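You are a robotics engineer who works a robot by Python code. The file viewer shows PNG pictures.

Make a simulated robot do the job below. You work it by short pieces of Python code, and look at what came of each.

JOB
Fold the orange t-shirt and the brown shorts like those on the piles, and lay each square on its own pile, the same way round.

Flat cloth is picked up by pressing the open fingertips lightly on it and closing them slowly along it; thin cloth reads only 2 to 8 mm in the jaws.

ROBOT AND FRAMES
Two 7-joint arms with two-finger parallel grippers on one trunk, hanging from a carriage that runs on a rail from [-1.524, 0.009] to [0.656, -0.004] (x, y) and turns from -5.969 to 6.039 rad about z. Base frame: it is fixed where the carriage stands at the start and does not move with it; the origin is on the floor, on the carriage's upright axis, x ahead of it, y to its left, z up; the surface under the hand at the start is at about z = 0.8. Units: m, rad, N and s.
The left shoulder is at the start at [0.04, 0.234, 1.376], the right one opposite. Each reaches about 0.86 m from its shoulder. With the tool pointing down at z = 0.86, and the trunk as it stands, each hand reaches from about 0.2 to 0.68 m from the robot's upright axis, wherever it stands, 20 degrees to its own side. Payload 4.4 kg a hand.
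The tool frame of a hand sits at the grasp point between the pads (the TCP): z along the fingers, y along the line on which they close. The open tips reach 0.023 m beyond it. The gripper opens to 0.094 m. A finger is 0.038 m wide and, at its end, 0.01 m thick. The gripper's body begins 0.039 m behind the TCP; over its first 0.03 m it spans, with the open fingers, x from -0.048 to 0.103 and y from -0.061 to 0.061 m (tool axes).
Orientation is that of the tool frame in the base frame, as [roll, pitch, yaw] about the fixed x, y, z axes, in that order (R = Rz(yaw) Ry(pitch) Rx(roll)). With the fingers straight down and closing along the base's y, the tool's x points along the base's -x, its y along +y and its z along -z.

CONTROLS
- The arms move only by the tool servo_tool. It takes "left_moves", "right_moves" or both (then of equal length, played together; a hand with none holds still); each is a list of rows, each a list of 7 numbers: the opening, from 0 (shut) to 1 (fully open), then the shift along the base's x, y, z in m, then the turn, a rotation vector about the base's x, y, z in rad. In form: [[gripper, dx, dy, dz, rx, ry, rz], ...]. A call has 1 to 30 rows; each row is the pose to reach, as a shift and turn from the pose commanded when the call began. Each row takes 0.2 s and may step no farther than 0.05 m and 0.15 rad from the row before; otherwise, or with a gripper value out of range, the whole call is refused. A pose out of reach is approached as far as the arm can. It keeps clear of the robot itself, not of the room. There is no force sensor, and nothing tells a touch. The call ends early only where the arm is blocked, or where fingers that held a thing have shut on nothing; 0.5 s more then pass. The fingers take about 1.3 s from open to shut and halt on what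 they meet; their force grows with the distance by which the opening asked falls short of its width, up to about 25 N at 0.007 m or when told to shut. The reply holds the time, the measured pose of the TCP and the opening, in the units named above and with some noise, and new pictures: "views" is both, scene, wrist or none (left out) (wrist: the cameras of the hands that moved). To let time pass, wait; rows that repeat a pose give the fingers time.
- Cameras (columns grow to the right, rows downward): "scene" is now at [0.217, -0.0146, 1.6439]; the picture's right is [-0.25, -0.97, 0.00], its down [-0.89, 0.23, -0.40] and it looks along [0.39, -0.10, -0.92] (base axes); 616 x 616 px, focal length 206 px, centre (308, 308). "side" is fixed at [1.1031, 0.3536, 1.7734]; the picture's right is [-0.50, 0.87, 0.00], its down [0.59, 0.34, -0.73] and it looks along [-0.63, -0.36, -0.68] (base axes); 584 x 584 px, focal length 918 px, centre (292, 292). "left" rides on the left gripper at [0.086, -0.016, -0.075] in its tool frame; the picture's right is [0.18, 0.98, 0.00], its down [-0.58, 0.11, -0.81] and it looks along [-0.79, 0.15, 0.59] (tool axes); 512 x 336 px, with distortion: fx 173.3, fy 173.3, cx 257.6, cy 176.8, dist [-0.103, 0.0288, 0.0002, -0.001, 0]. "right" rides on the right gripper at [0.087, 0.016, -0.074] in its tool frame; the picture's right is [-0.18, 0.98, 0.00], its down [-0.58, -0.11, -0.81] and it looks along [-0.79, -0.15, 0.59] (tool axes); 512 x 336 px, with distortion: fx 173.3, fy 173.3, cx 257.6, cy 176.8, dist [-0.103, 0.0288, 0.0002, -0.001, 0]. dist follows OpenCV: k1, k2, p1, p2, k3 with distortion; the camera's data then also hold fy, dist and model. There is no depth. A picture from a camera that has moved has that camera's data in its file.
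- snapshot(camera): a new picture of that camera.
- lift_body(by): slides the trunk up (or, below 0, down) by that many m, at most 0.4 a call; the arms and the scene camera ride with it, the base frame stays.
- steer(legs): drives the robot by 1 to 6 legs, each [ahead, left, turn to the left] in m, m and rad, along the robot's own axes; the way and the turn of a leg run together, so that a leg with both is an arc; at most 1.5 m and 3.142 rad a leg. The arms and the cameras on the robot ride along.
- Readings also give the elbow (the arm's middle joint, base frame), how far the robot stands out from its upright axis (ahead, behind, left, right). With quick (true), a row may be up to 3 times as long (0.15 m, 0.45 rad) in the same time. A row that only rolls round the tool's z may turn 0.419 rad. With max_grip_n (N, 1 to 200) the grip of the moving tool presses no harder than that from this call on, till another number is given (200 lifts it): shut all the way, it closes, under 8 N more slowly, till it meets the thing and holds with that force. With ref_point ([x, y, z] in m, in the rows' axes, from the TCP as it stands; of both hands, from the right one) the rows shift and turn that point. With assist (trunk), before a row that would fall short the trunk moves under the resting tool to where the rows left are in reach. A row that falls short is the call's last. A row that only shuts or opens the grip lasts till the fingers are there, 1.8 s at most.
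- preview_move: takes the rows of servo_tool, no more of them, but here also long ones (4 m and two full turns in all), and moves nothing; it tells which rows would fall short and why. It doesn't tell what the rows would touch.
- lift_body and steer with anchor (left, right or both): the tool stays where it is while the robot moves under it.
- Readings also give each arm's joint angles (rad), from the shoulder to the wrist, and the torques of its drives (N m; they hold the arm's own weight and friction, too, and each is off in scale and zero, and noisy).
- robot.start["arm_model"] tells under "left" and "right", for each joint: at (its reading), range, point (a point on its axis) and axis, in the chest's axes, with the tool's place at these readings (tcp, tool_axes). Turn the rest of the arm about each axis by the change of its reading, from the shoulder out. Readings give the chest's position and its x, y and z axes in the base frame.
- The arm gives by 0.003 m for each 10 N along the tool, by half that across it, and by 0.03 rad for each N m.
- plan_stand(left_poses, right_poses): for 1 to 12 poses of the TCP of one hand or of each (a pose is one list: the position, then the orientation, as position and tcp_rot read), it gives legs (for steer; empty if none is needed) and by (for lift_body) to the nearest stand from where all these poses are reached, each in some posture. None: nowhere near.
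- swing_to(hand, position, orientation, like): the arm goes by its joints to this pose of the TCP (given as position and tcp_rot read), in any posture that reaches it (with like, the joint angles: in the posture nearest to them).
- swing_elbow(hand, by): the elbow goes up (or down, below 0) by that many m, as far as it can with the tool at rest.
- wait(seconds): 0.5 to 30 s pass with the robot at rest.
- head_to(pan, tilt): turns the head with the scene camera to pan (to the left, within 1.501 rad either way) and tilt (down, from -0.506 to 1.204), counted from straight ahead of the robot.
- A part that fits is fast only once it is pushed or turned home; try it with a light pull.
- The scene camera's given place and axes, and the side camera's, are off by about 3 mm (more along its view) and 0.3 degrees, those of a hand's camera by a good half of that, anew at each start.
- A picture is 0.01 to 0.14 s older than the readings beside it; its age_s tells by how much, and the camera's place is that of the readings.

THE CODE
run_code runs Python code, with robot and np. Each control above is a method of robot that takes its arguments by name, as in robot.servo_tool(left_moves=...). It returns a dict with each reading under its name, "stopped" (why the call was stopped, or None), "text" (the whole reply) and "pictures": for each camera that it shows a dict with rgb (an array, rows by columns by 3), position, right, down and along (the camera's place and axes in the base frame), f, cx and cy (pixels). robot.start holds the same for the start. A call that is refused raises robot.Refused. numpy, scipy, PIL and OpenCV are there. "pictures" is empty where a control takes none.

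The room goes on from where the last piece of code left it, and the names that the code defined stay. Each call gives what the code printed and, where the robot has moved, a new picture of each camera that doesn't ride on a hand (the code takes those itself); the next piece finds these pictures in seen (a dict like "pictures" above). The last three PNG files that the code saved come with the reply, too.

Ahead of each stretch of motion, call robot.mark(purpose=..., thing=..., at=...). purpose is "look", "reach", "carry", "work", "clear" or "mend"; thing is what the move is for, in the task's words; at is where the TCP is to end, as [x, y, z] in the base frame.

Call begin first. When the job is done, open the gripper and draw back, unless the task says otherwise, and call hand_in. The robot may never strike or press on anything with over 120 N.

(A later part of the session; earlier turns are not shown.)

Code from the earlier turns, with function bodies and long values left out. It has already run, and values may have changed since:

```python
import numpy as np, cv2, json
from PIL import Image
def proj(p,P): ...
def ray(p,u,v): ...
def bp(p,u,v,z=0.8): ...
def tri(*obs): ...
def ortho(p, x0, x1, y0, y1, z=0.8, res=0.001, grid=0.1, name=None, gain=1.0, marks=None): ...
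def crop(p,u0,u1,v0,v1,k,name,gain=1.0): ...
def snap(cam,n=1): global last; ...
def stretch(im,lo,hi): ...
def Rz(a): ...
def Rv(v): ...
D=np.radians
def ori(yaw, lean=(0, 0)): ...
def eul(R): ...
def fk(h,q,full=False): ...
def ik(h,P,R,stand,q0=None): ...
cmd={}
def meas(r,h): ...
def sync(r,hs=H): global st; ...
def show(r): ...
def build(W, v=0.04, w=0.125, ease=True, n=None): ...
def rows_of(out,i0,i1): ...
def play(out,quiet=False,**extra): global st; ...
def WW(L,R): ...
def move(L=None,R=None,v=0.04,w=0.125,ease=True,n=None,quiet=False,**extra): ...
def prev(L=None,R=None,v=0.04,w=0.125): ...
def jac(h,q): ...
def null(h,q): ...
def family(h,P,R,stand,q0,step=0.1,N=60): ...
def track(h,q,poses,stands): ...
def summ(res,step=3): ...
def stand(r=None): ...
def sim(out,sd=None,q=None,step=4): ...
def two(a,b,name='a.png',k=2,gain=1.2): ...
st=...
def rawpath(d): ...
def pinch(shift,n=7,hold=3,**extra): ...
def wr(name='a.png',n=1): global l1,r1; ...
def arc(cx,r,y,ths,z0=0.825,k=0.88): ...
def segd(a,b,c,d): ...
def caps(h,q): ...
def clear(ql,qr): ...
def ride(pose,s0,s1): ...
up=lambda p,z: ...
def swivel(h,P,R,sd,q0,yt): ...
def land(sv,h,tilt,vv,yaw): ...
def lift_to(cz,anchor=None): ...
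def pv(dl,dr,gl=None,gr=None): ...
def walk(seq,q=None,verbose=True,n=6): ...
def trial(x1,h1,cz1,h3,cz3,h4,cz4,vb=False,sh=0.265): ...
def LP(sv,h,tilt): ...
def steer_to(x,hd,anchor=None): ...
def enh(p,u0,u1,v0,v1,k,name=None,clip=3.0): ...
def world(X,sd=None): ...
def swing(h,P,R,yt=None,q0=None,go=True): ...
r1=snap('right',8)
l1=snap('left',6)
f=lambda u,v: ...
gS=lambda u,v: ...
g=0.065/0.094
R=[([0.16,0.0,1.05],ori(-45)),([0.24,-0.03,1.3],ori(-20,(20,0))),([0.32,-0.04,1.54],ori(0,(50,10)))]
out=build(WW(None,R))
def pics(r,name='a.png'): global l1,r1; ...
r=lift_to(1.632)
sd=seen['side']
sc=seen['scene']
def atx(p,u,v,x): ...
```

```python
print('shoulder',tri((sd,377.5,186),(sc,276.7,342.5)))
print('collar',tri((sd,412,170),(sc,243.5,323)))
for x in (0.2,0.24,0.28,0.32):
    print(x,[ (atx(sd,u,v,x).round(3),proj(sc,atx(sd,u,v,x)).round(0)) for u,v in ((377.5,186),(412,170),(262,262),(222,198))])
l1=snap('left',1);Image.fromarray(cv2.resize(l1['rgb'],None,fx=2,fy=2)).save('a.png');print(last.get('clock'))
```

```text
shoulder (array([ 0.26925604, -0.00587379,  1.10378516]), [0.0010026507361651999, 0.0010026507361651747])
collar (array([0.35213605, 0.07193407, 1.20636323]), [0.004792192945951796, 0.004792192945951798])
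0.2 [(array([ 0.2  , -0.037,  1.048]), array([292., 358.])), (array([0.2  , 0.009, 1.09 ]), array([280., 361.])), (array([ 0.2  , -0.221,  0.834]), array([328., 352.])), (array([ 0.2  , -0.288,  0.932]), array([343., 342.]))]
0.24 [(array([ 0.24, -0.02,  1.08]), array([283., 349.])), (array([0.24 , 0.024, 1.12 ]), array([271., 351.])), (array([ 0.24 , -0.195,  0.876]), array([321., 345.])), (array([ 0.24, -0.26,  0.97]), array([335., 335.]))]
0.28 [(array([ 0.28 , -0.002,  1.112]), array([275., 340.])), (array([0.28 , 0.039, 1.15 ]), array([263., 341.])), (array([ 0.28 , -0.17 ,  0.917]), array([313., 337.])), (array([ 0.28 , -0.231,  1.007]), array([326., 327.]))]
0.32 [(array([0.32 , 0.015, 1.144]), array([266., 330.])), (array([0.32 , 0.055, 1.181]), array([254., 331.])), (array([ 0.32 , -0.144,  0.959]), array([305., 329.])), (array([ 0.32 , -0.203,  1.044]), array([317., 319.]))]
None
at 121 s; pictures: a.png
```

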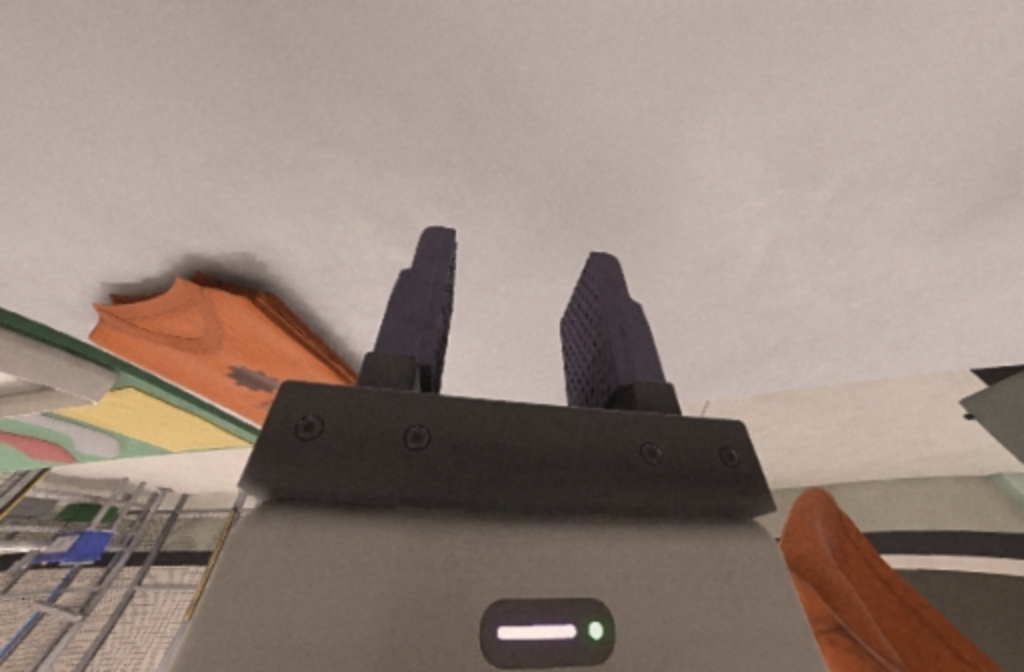

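```python
RB=ori(-90,(0,-100))
L=[([0.2,0.19,1.05],ori(-100,(0,-50)),0.9),([0.268,0.085,1.09],RB,1.0)]
out=build(WW(L,None));o=sim(out,step=3);print(clear(o['left'],np.array(st['right_joint angles'])));prev(L,None)
o2=walk([((np.array([0.268,0.085,1.09]),RB),cmd['right'],stand(),''),((np.array([0.268,-0.015,1.105]),RB),cmd['right'],stand(),'in')],{'left':o['left'],'right':np.array(st['right_joint angles'])})
```

```text
left N 16 max err 0.0003 max elbow y 0.324 min elbow z 1.261 
   qmin [-0.32  0.02 -0.11  0.7   0.25 -1.75 -2.18] 
   qmax [ 0.26  0.24  0.27  1.73  1.6  -1.37 -1.72]
    0 [-0.32  0.24 -0.11  1.73  0.25 -1.37 -1.72] err 0.0 elbow [-0.177  0.324  1.276]
    3 [-0.25  0.23  0.01  1.64  0.64 -1.38 -1.83] err 0.0 elbow [-0.151  0.321  1.271]
    6 [-0.16  0.19  0.12  1.48  0.98 -1.42 -1.93] err 0.0 elbow [-0.119  0.304  1.264]
    9 [-0.03  0.14  0.19  1.26  1.26 -1.53 -2.02] err 0.0 elbow [-0.076  0.281  1.261]
    12 [ 0.12  0.07  0.24  0.97  1.48 -1.66 -2.1 ] err 0.0 elbow [-0.023  0.249  1.265]
    15 [ 0.26  0.02  0.27  0.7   1.6  -1.75 -2.18] err 0.0 elbow [0.022 0.224 1.277]
(0.298, 0.188)
N 16 every row is in reach
in err 0.0 elbow y 0.21 clear [0.287 0.172] q6 1.72 q2 -0.13 
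     L [ 0.25 -0.13  0.22  0.77  1.54 -1.61 -2.14] [0.01 0.17 1.28] R [ 1.53  0.32 -1.25  2.07  0.81 -1.65  1.45] [ 0.18 -0.38  1.63]
at 121 s; pictures: scene, side
```

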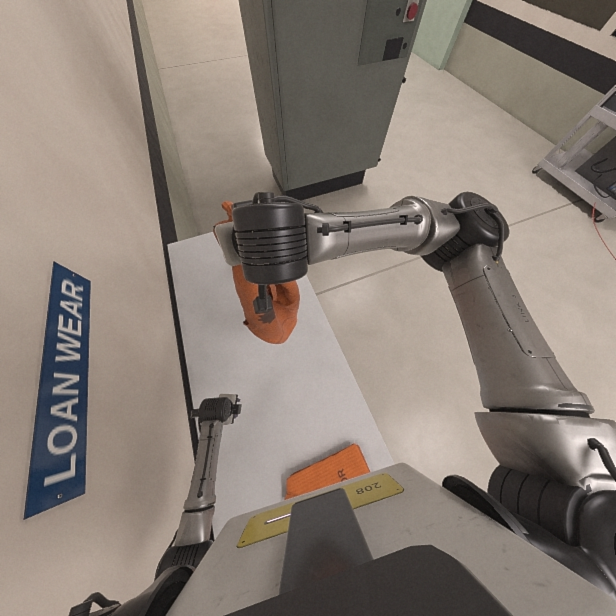

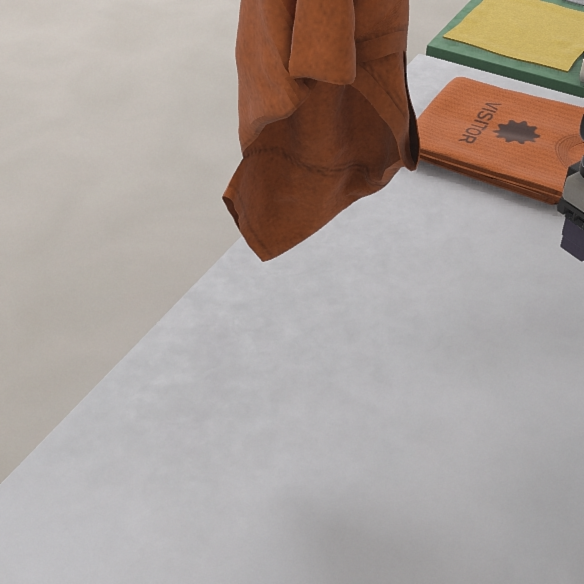

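```python
robot.mark(purpose='reach',thing='orange t-shirt',at=[0.268,-0.015,1.105])
r=play(out,views='both');pics(r)
sd=r['pictures']['side'];sc=r['pictures']['scene']
enh(l1,130,400,0,220,4,'b.png',2)
```

```text
rows 16 wall 42.0
t 124.5 stopped None base [-0.175, 0.0002, -0.138] chest z 1.6319
  left [0.2684 0.0845 1.091 ] err mm [ 0.4 -0.5  1. ] rot err [-0.003 -0.003 -0.001] w 0.093 q [0.257, 0.019, 0.255, 0.695, 1.611, -1.74, -2.18] tau [10.06, 1.11, -1.52, 5.27, 0.61, -0.71, 0.09]
  right [ 0.32   -0.0398  1.6222] err mm [0.1 0.  0.8] rot err [0. 0. 0.] w 0.0073 q [1.531, 0.321, -1.246, 2.073, 0.808, -1.648, 1.452] tau [20.05, 2.16, 10.22, -0.14, -0.63, 0.32, 0.28]
Traceback (most recent call last):
  File "code46", line 4, in <module>
    sd=r['pictures']['side'];sc=r['pictures']['scene']
       ~~~~~~~~~~~~~^^^^^^^^
KeyError: 'side'
at 125 s; pictures: scene, side, a.png
```

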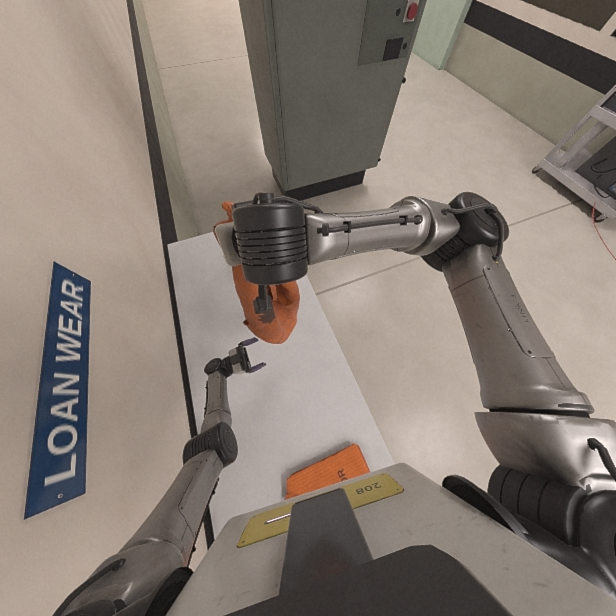

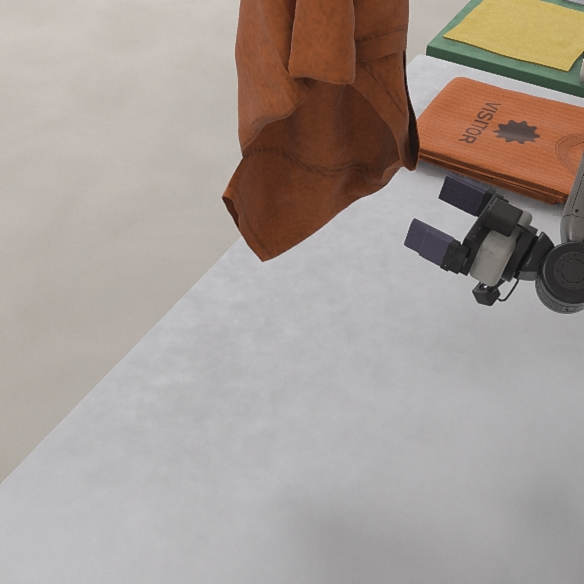

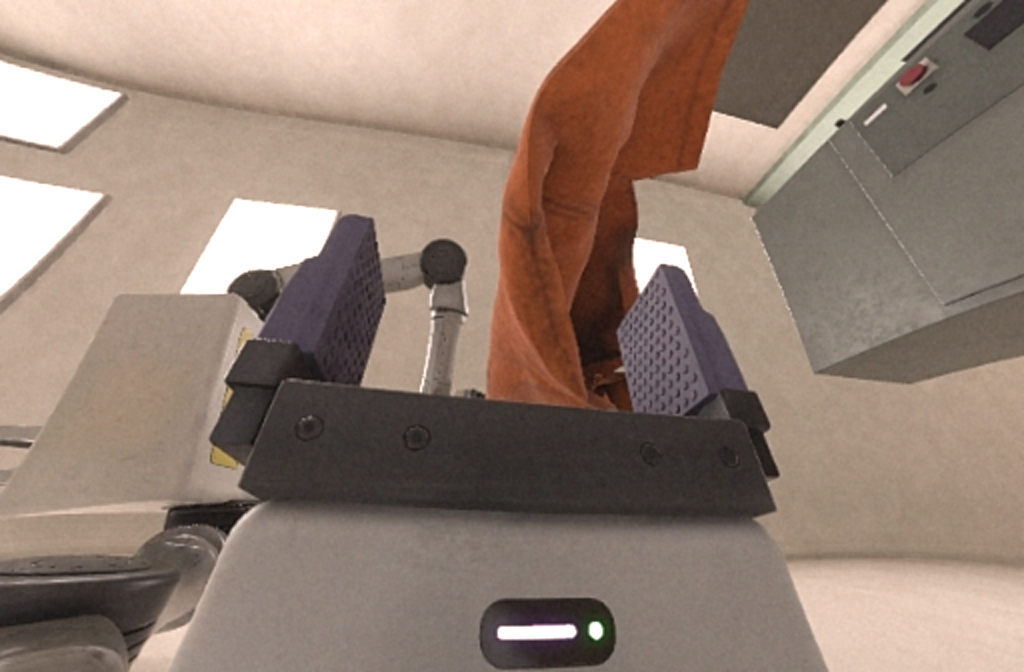

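```python
sd=seen['side'];sc=seen['scene']
print(tri((l1,267.5,113),(sd,377.5,186)),tri((l1,267.5,113),(sc,276.7,342.5)))
print('along shoulder',tri((l1,285,170),(sd,398,168)))
enh(l1,220,380,0,210,5,'b.png',2)
```

```text
(array([0.2835102 , 0.00120361, 1.11825119]), [0.0028209078222402287, 0.002820907822240152]) (array([ 0.27384301, -0.00167965,  1.11771136]), [0.009054477413442398, 0.009054477413442386])
along shoulder (array([0.31717437, 0.03664855, 1.17523397]), [0.00010261932947151062, 0.00010261932947146182])
at 125 s; pictures: b.png
```

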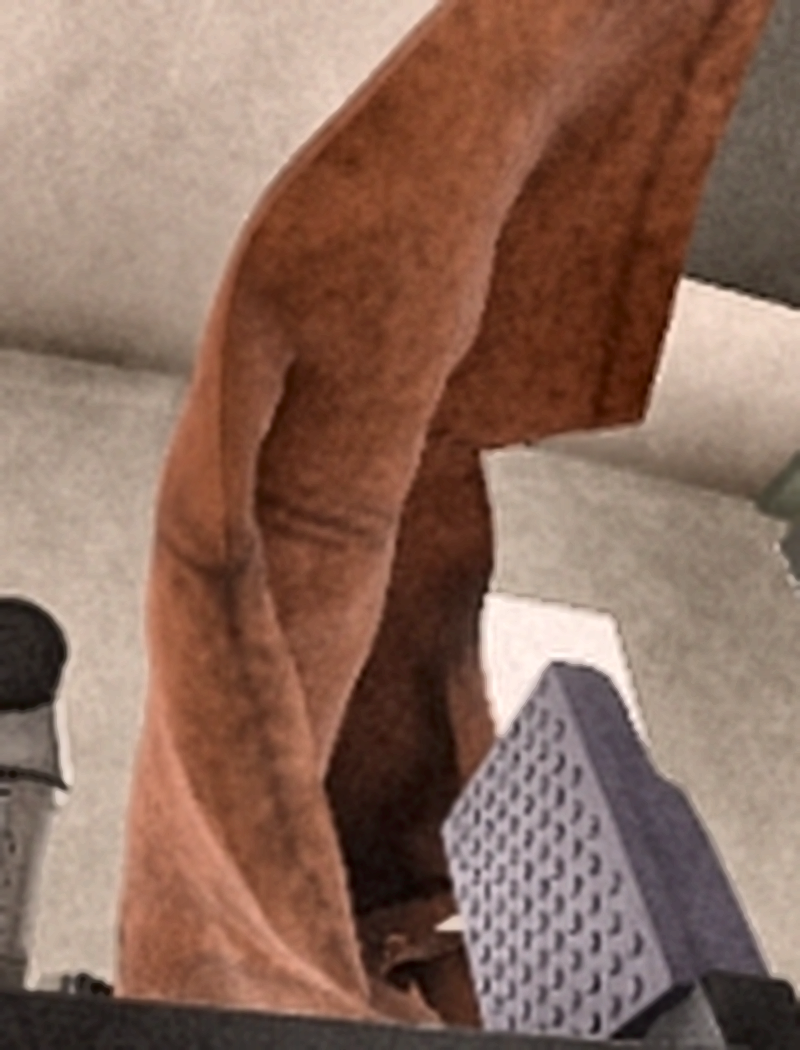

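```python
P=np.array([0.287,-0.003,1.128]);Pc=cmd['left'][0]
seq=[(Pc+(P-Pc)*a,RB,gv) for a,gv in ((0.15,1),(0.42,1),(0.7,1),(0.9,0.95),(1,0.8),(1,0.6),(1,0.4),(1,0.2),(1,0),(1,0),(1,0),(1,0))]
r=play(rawpath({'left':seq}),views='wrist');pics(r)
```

```text
rows 12 wall 45.5
t 128.9 stopped None base [-0.175, 0.0002, -0.138] chest z 1.6319
  left [ 0.2866 -0.0027  1.1286] err mm [-0.4  0.3  0.6] rot err [-0.    -0.002 -0.003] w 0.0029 q [0.25, -0.117, 0.213, 0.86, 1.559, -1.618, -2.053] tau [10.83, -4.02, -2.1, 5.65, 0.67, -0.5, 0.07]
  right [ 0.32   -0.0398  1.6221] err mm [0.1 0.  0.7] rot err [0. 0. 0.] w 0.0073 q [1.529, 0.321, -1.246, 2.073, 0.808, -1.648, 1.452] tau [20.48, 2.01, 10.06, -0.07, -0.63, 0.27, 0.28]
at 129 s; pictures: scene, side, a.png
```

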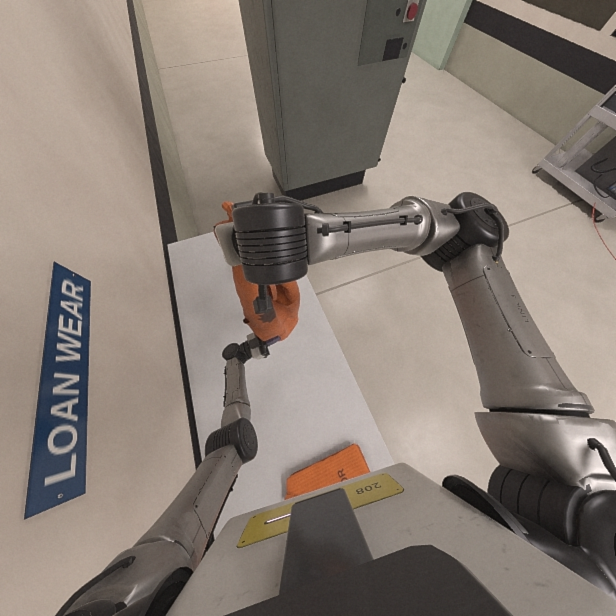

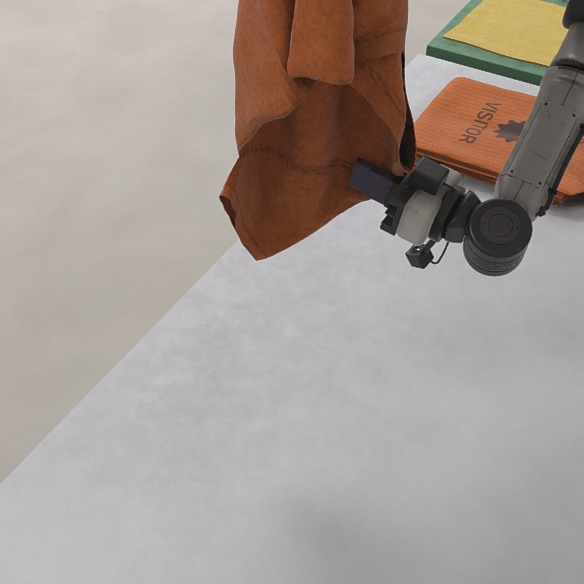

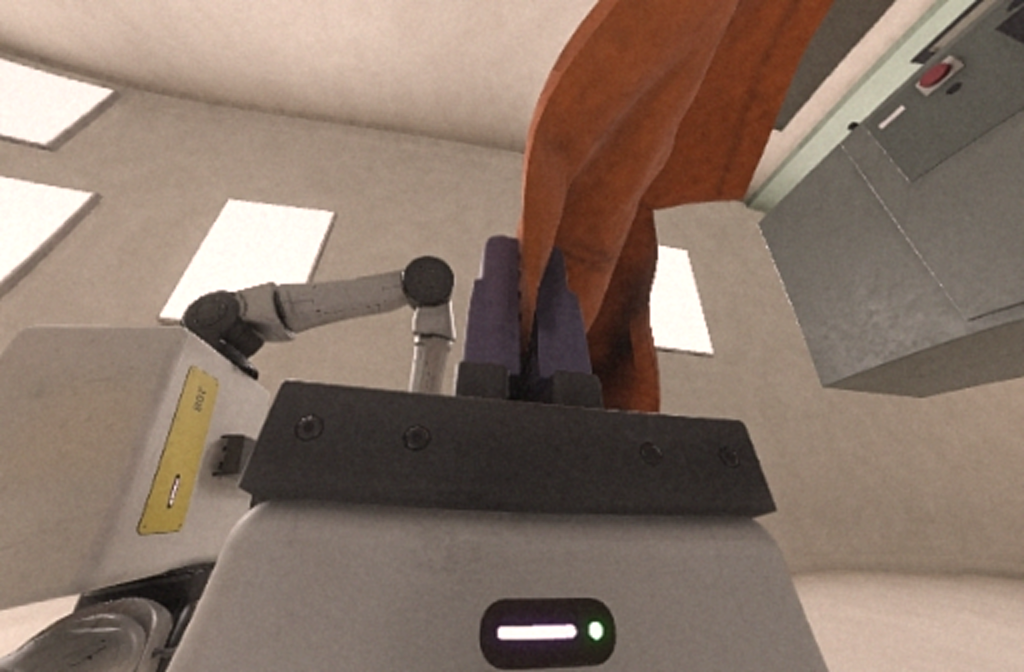

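```python
RH=ori(-90,(55,-25))
L=[([0.31,0.10,1.30],ori(-90,(20,-65))),([0.34,0.12,1.50],ori(-90,(45,-35))),([0.36,0.10,1.62],RH)]
R=[([0.33,-0.16,1.56],ori(10,(45,15))),([0.34,-0.20,1.42],ori(30,(40,25))),([0.35,-0.12,1.26],ori(50,(30,40)))]
out=build(WW(L,R));o=sim(out,step=3);prev(L,R)
q,w=walk([(cmd['left'],cmd['right'],stand(),'')]+[(a,b,stand(),'x') for a,b in zip(L,R)],n=4)
print(np.linalg.norm(out['left'][0]-out['right'][0],axis=1).round(2))
```

```text
left N 17 max err 0.0002 max elbow y 0.26 min elbow z 1.26 
   qmin [ 0.05 -0.11 -0.18  1.    0.38 -1.92 -1.98] 
   qmax [ 0.77  0.17  0.21  2.33  1.54 -1.48 -0.93]
    0 [ 0.2  -0.11  0.21  1.    1.54 -1.59 -1.98] err 0.0 elbow [-0.003  0.178  1.273]
    3 [ 0.06 -0.04  0.2   1.59  1.35 -1.49 -1.63] err 0.0 elbow [-0.051  0.212  1.26 ]
    6 [ 0.08  0.05  0.15  1.99  1.05 -1.49 -1.32] err 0.0 elbow [-0.039  0.24   1.262]
    9 [ 0.27  0.12  0.07  2.26  0.73 -1.62 -1.08] err 0.0 elbow [0.032 0.255 1.282]
    12 [ 0.53  0.17 -0.06  2.33  0.51 -1.8  -0.97] err 0.0 elbow [0.118 0.257 1.33 ]
    15 [ 0.75  0.17 -0.16  2.3   0.4  -1.91 -0.93] err 0.0 elbow [0.177 0.245 1.382]
    16 [ 0.77  0.17 -0.18  2.29  0.38 -1.92 -0.93] err 0.0 elbow [0.182 0.244 1.388]
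right N 17 max err 0.0003 max elbow y -0.389 min elbow z 1.466 
   qmin [ 1.04  0.36 -1.59  1.67  0.82 -1.63  0.21] 
   qmax [ 1.52  0.84 -1.22  2.16  0.97 -0.43  1.42]
    0 [ 1.52  0.36 -1.24  2.09  0.82 -1.63  1.42] err 0.0 elbow [ 0.176 -0.389  1.624]
    3 [ 1.45  0.57 -1.22  2.15  0.88 -1.47  1.25] err 0.0 elbow [ 0.134 -0.46   1.603]
    6 [ 1.36  0.72 -1.24  2.16  0.89 -1.29  1.05] err 0.0 elbow [ 0.094 -0.502  1.579]
    9 [ 1.23  0.83 -1.32  2.11  0.85 -1.02  0.8 ] err 0.0 elbow [ 0.057 -0.526  1.546]
    12 [ 1.11  0.81 -1.42  1.96  0.86 -0.73  0.53] err 0.0 elbow [ 0.048 -0.521  1.511]
    15 [ 1.04  0.64 -1.57  1.71  0.94 -0.47  0.25] err 0.0 elbow [ 0.077 -0.473  1.47 ]
    16 [ 1.04  0.61 -1.59  1.67  0.97 -0.43  0.21] err 0.0 elbow [ 0.083 -0.463  1.466]
N 17 every row is in reach
x err 0.0 elbow y 0.24 clear [0.307 0.18 ] q6 1.58 q2 -0.1 
     L [ 0.07  0.04  0.16  1.91  1.13 -1.48 -1.39] [-0.05  0.24  1.26] R [ 1.39  0.69 -1.24  2.16  0.89 -1.35  1.12] [ 0.1  -0.49  1.59]
x err 0.0 elbow y 0.26 clear [0.244 0.185] q6 1.72 q2 0.06 
     L [ 0.41  0.16 -0.02  2.32  0.57 -1.72 -1.01] [0.08 0.26 1.31] R [ 1.17  0.84 -1.38  2.05  0.83 -0.88  0.68] [ 0.05 -0.53  1.53]
x err 0.0 elbow y 0.26 clear [0.253 0.193] q6 1.92 q2 0.16 
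     L [ 0.77  0.16 -0.18  2.29  0.38 -1.92 -0.93] [0.18 0.24 1.39] R [ 1.06  0.61 -1.62  1.67  0.96 -0.41  0.23] [ 0.09 -0.46  1.47]
[0.48 0.46 0.44 0.42 0.4  0.37 0.35 0.33 0.32 0.31 0.32 0.34 0.35 0.37
 0.39 0.41 0.42]
at 130 s; pictures: scene, side
```

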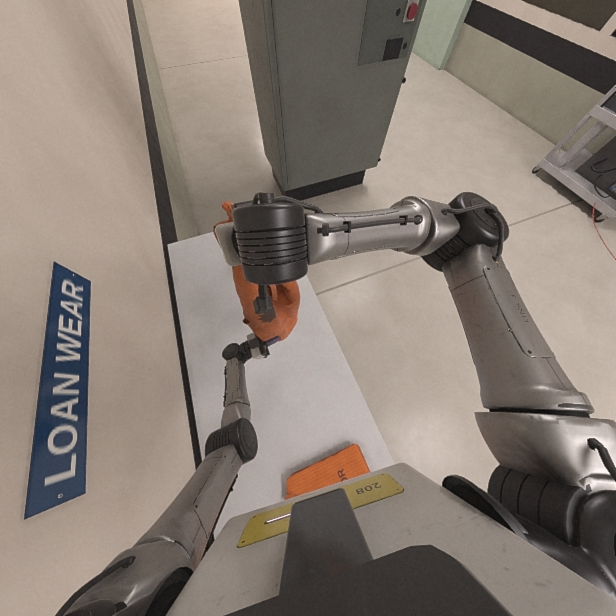

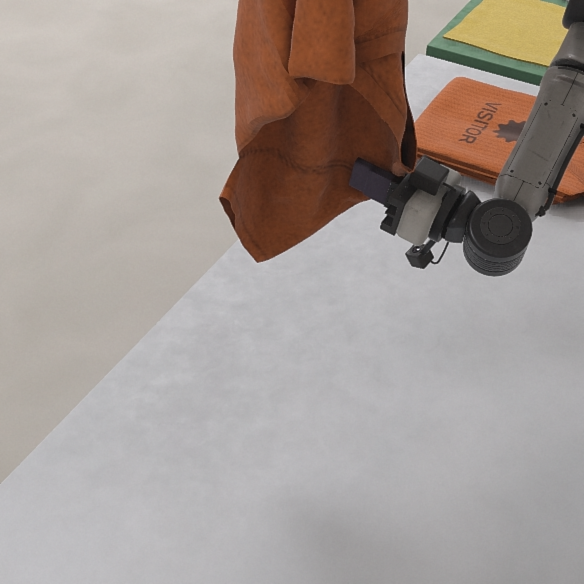

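```python
RH=ori(-90,(66,-25))
L=[([0.31,0.10,1.30],ori(-90,(25,-65))),([0.34,0.12,1.49],ori(-90,(52,-35))),([0.36,0.08,1.60],RH)]
R=[([0.33,-0.16,1.56],ori(10,(45,15))),([0.35,-0.20,1.42],ori(30,(35,25))),([0.37,-0.12,1.25],ori(50,(15,40)))]
out=build(WW(L,R));o=sim(out,step=0)
robot.mark(purpose='work',thing='orange t-shirt',at=[0.36,0.08,1.60])
r=play(out,views='wrist');pics(r);print(r['left_elbow'])
```

```text
left N 18 max err 0.0002 max elbow y 0.238 min elbow z 1.259 
   qmin [ 0.03 -0.11 -0.2   0.99  0.14 -1.69 -1.99] 
   qmax [ 0.62  0.09  0.21  2.36  1.54 -1.43 -1.07]
right N 18 max err 0.0003 max elbow y -0.388 min elbow z 1.458 
   qmin [ 1.03  0.35 -1.49  1.46  0.82 -1.63 -0.28] 
   qmax [ 1.52  0.81 -1.22  2.16  1.53 -0.67  1.43]
rows 18 wall 86.4
t 133.7 stopped None base [-0.175, 0.0002, -0.138] chest z 1.6318
  left [0.3597 0.08   1.6004] err mm [-0.3  0.   0.4] rot err [-0.001  0.001  0.003] w 0.0029 q [0.614, 0.019, -0.183, 2.342, 0.119, -1.703, -1.103] tau [14.65, -1.4, 0.05, 3.43, -0.11, 1.37, 0.0]
  right [ 0.3697 -0.1204  1.251 ] err mm [-0.3 -0.4  1. ] rot err [-0.     0.004 -0.002] w 0.007 q [1.014, 0.527, -1.464, 1.468, 1.522, -0.684, -0.272] tau [20.7, 4.17, 9.06, 4.07, 0.4, 0.55, 0.33]
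[0.137, 0.196, 1.3431]
at 134 s; pictures: scene, side, a.png
```

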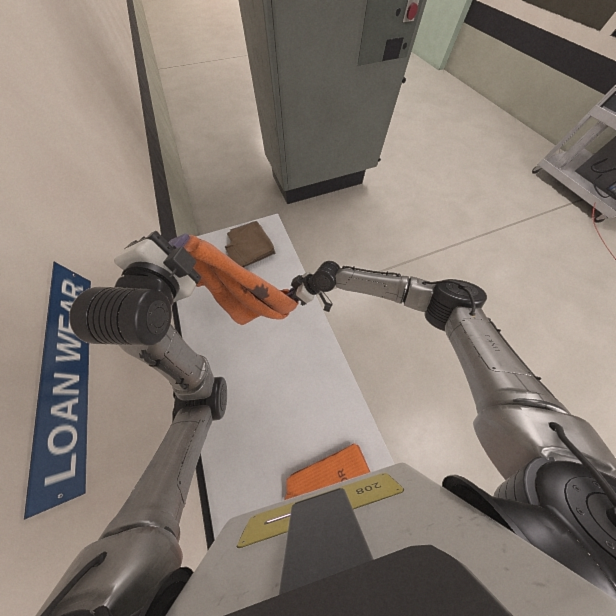

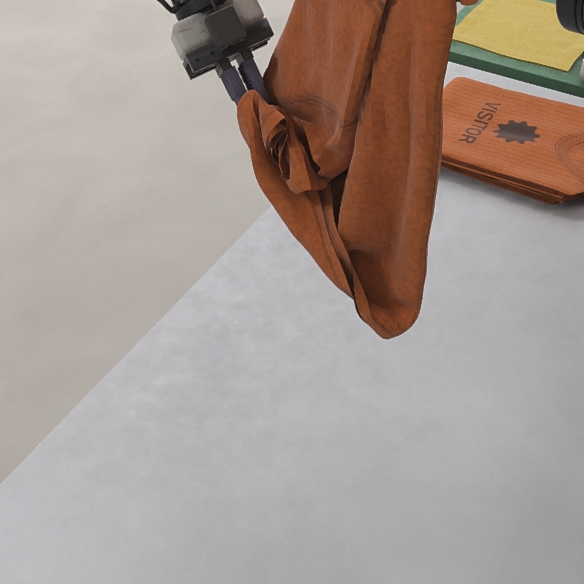

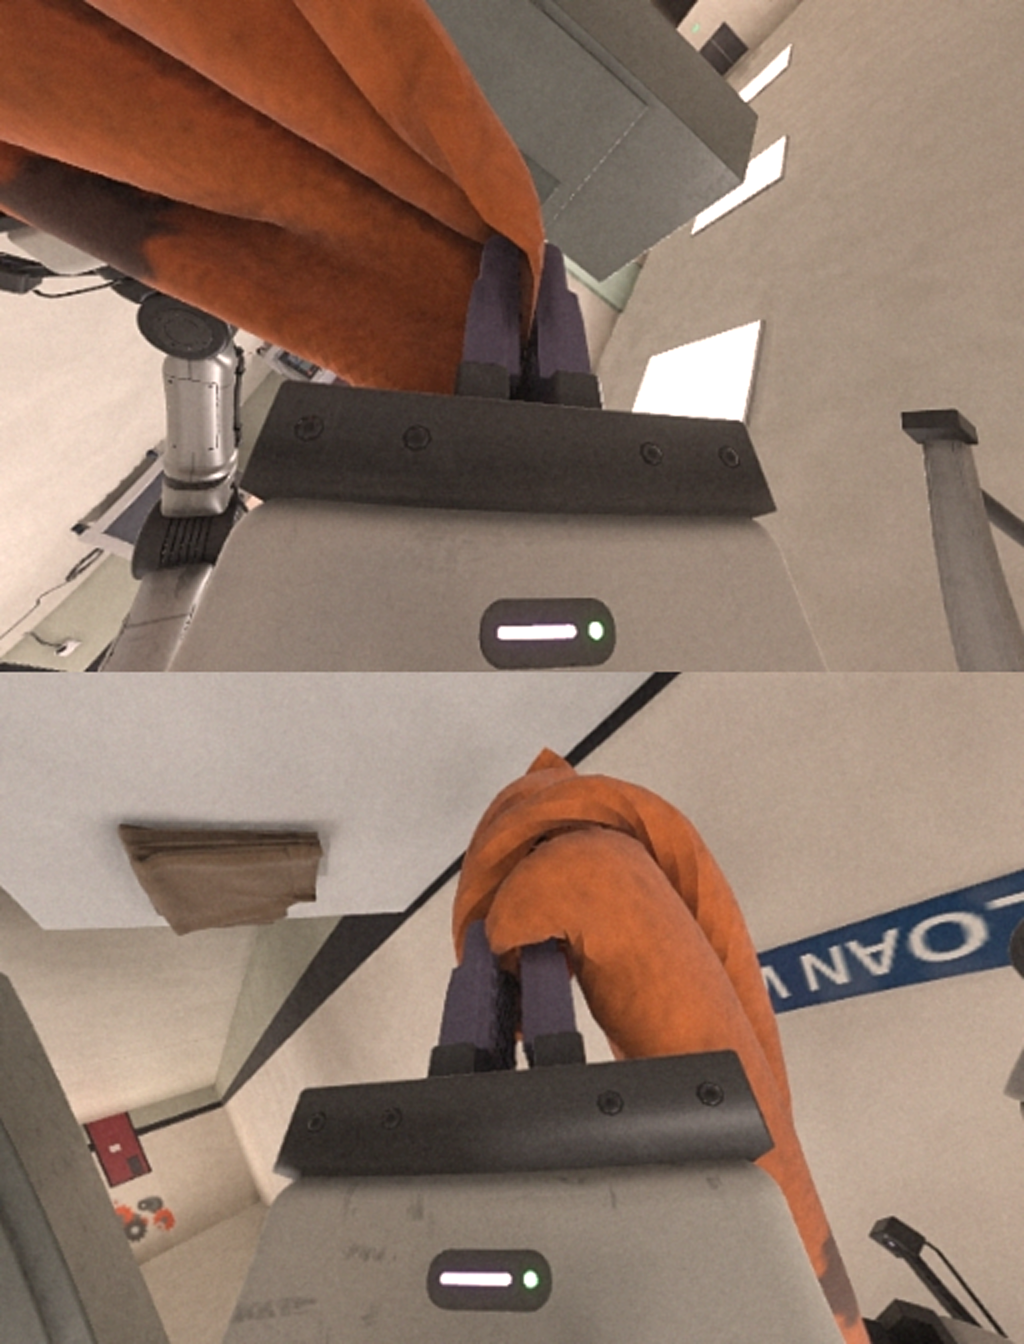

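```python
robot.mark(purpose='clear',thing='orange t-shirt',at=[0.36,-0.2,1.18])
R=[(cmd['right'][0]+[0,-0.005,0.003],None,0.7),([0.365,-0.19,1.24],ori(65,(8,55)),1.0),([0.36,-0.18,1.17],ori(90,(0,80)),1.0)]
out=build(WW(None,R),v=0.03);o=sim(out,step=3)
r=play(out,views='wrist')
r=robot.wait(seconds=1.0)
r1=snap('right');two(l1,r1)
```

```text
right N 13 max err 0.0003 max elbow y -0.343 min elbow z 1.372 
   qmin [ 0.72  0.26 -1.46  0.56  1.52 -1.4  -2.05] 
   qmax [ 1.02  0.59 -0.97  1.47  2.33 -0.68 -0.28]
    0 [ 1.02  0.52 -1.46  1.46  1.52 -0.68 -0.28] err 0.0 elbow [ 0.098 -0.436  1.455]
    3 [ 1.02  0.53 -1.46  1.47  1.53 -0.69 -0.28] err 0.0 elbow [ 0.097 -0.439  1.457]
    6 [ 0.87  0.59 -1.25  1.3   1.99 -0.87 -1.04] err 0.0 elbow [ 0.062 -0.455  1.429]
    9 [ 0.74  0.46 -1.05  1.02  2.23 -1.1  -1.62] err 0.0 elbow [ 0.055 -0.413  1.385]
    12 [ 0.75  0.26 -0.97  0.56  2.33 -1.4  -2.05] err 0.0 elbow [ 0.083 -0.343  1.373]
rows 13 wall 44.9
t 136.8 stopped None base [-0.175, 0.0002, -0.138] chest z 1.6318
  left [0.3597 0.0803 1.6001] err mm [-0.3  0.3  0.1] rot err [-0.001  0.001  0.003] w 0.0029 q [0.614, 0.019, -0.183, 2.342, 0.119, -1.702, -1.103] tau [14.56, -1.93, -0.46, 3.32, -0.05, 1.22, 0.11]
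  right [ 0.3601 -0.1807  1.171 ] err mm [ 0.1 -0.7  1. ] rot err [0.002 0.    0.001] w 0.0936 q [0.733, 0.257, -0.922, 0.567, 2.281, -1.412, -2.042] tau [20.11, 3.33, 3.95, 5.17, 1.01, -0.37, 0.36]
at 138 s; pictures: scene, side, a.png
```

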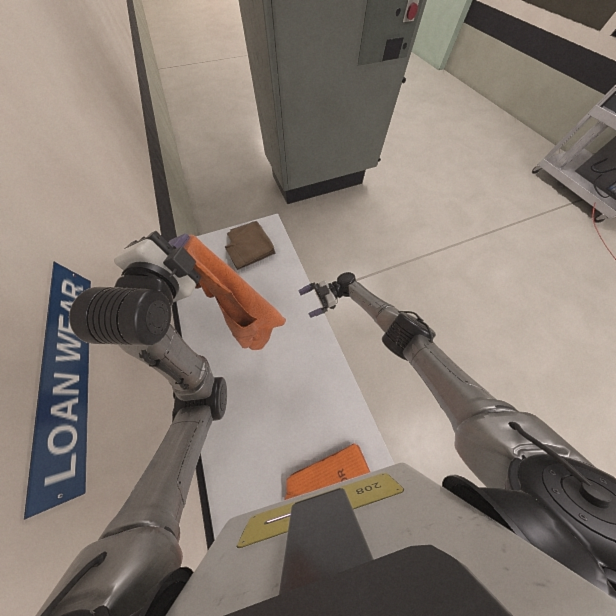

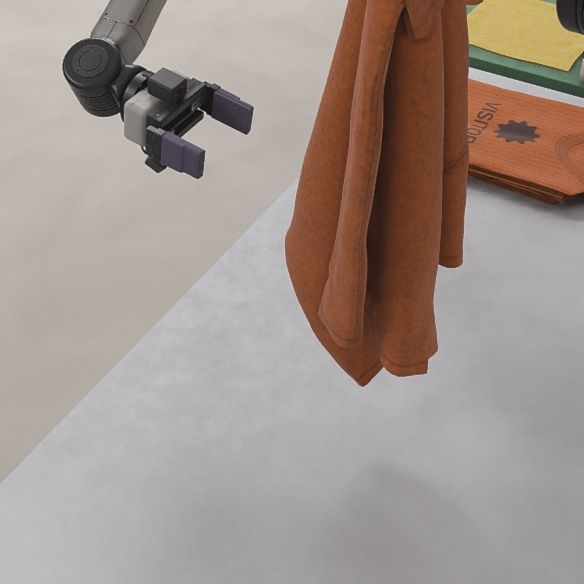

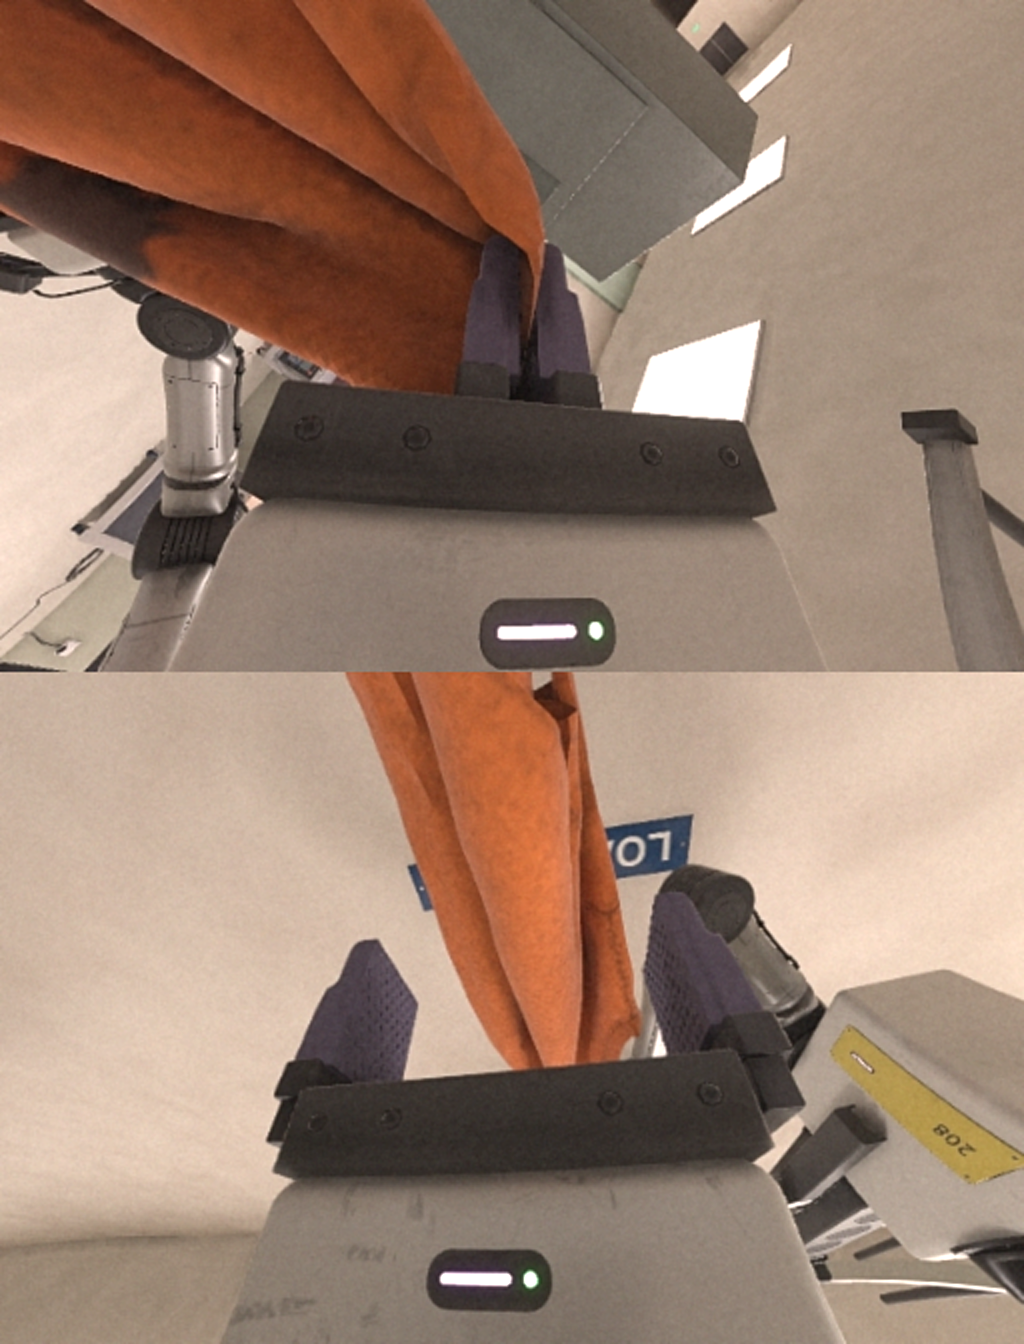

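```python
sd=seen['side'];sc=seen['scene']
enh(r1,230,350,0,200,5,'a.png',2)
enh(sc,190,300,235,360,8,'b.png',2)
enh(sd,380,490,0,290,4,'c.png',2)
print(tri((r1,306,119),(sd,460,160)))
```

```text
(array([0.29967411, 0.08760473, 1.23891661]), [0.03818476873692438, 0.038184768736924515])
at 138 s; pictures: a.png, b.png, c.png
```

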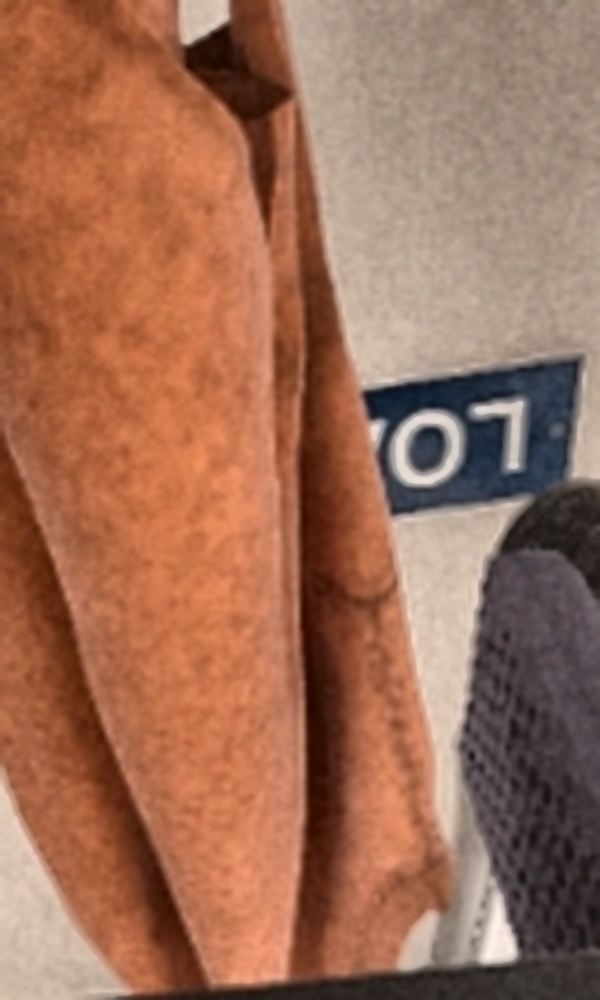

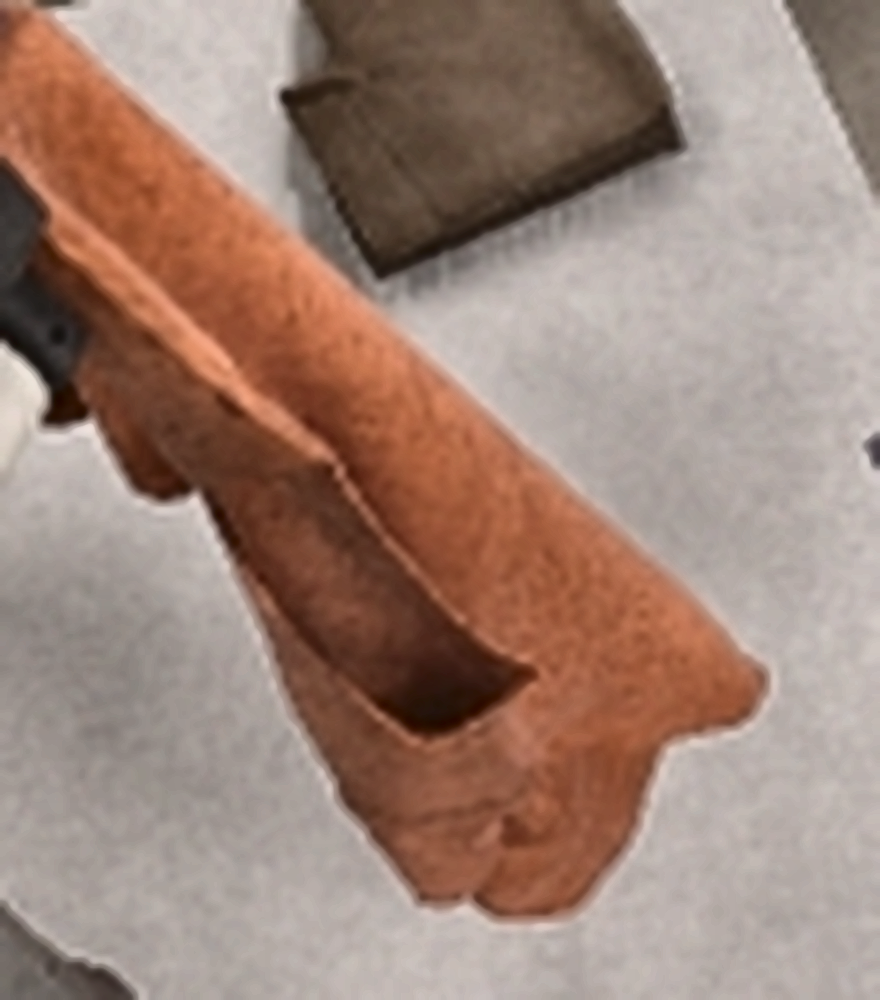

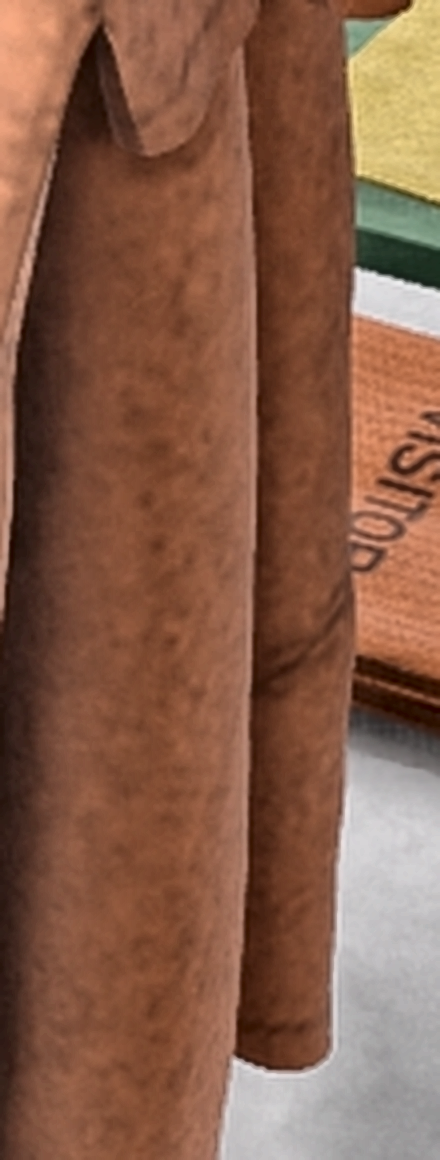

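```python
r1=snap('right');sc=snap('scene')
a=enh(r1,230,350,0,200,5,None,2);b=enh(sc,190,300,235,360,8,None,2)
Image.fromarray(np.hstack([a,b])).save('a.png')
print('collar end',tri((r1,320,181),(sc,256.9,319)))
print('junction',tri((r1,305.5,120),(sc,252.5,339.4)))
def aty(p,u,v,y):
    d=ray(p,u,v);return p['position']+d*(y-p['position'][1])/d[1]
for y in (0.0,0.03,0.06,0.09): X=aty(r1,305.5,120,y);print(X.round(3),proj(sc,X).round(1),proj(sd,X).round(1))
```

```text
collar end (array([0.26303642, 0.00878193, 1.39423136]), [0.0005925377644952722, 0.0005925377644954099])
junction (array([0.27563666, 0.05583268, 1.25973669]), [0.01242517549116617, 0.012425175491166191])
[0.297 0.    1.235] [267.2 325.9] [379.7 103.8]
[0.292 0.03  1.251] [258.1 329.1] [407.9  96.7]
[0.287 0.06  1.266] [248.5 332.6] [437.1  89.3]
[0.281 0.09  1.281] [238.2 336.2] [467.5  81.6]
at 142 s; pictures: a.png
```

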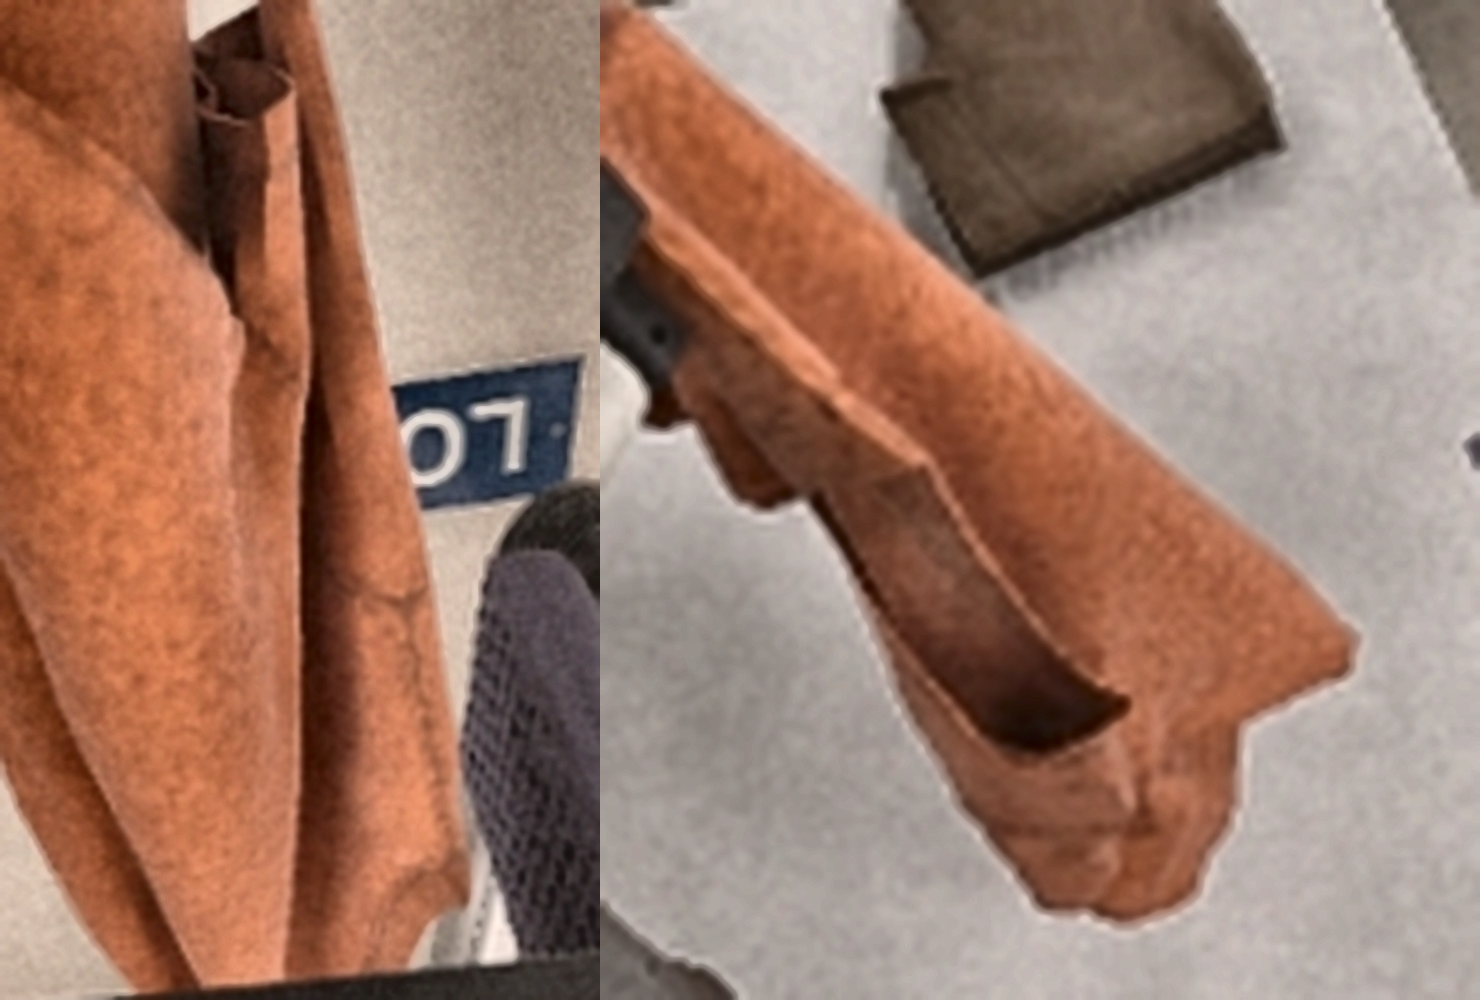

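```python
print(tri((r1,312,120),(sc,256.9,338.7)))
RA=Rz(D(-33))@ori(90,(0,72));J=np.array([0.268,0.035,1.262])
robot.mark(purpose='reach',thing='orange t-shirt',at=list(J))
R=[(J-0.085*RA[:,2],RA,0.62)]
out=build(WW(None,R),v=0.035);o=sim(out,step=3);print(clear(np.array(st['left_joint angles']),o['right']))
r=play(out,views='both');pics(r);sc=r['pictures']['scene']
a=enh(r1,180,340,0,200,5,None,2);b=enh(sc,190,300,235,360,8,None,2)
Image.fromarray(np.hstack([a,b])).save('b.png')
```

```text
(array([0.26934617, 0.04276267, 1.25641164]), [0.008336596629521456, 0.008336596629521532])
right N 9 max err 0.0003 max elbow y -0.363 min elbow z 1.344 
   qmin [ 0.5   0.32 -2.09  0.76  1.84 -1.29 -1.96] 
   qmax [ 1.2   0.63 -0.92  2.    2.36  0.54 -1.03]
    0 [ 0.68  0.32 -0.92  0.76  2.28 -1.29 -1.96] err 0.0 elbow [ 0.059 -0.363  1.36 ]
    3 [ 0.5   0.52 -0.98  1.45  2.14 -0.71 -1.57] err 0.0 elbow [-0.014 -0.425  1.344]
    6 [ 1.07  0.62 -1.92  1.88  2.06  0.28 -1.03] err 0.0 elbow [ 0.081 -0.467  1.469]
    8 [ 1.2   0.54 -2.09  2.    2.36  0.54 -1.22] err 0.0 elbow [ 0.114 -0.447  1.496]
(0.161, 0.179)
rows 9 wall 23.7
t 144.3 stopped None base [-0.175, 0.0002, -0.138] chest z 1.6316
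  left [0.3597 0.0803 1.6   ] err mm [-0.3  0.3  0. ] rot err [-0.001  0.001  0.003] w 0.0029 q [0.614, 0.019, -0.183, 2.342, 0.119, -1.703, -1.103] tau [15.16, -1.9, -0.64, 3.42, -0.14, 1.2, 0.02]
  right [ 0.2236 -0.0332  1.2886] err mm [-0.4 -0.4  0.3] rot err [ 0.005 -0.002 -0.002] w 0.0595 q [1.117, 0.578, -1.983, 2.009, 2.421, 0.489, -1.342] tau [15.73, 3.53, 8.7, 4.3, -0.25, 0.12, 0.36]
at 144 s; pictures: scene, side, a.png, b.png
```

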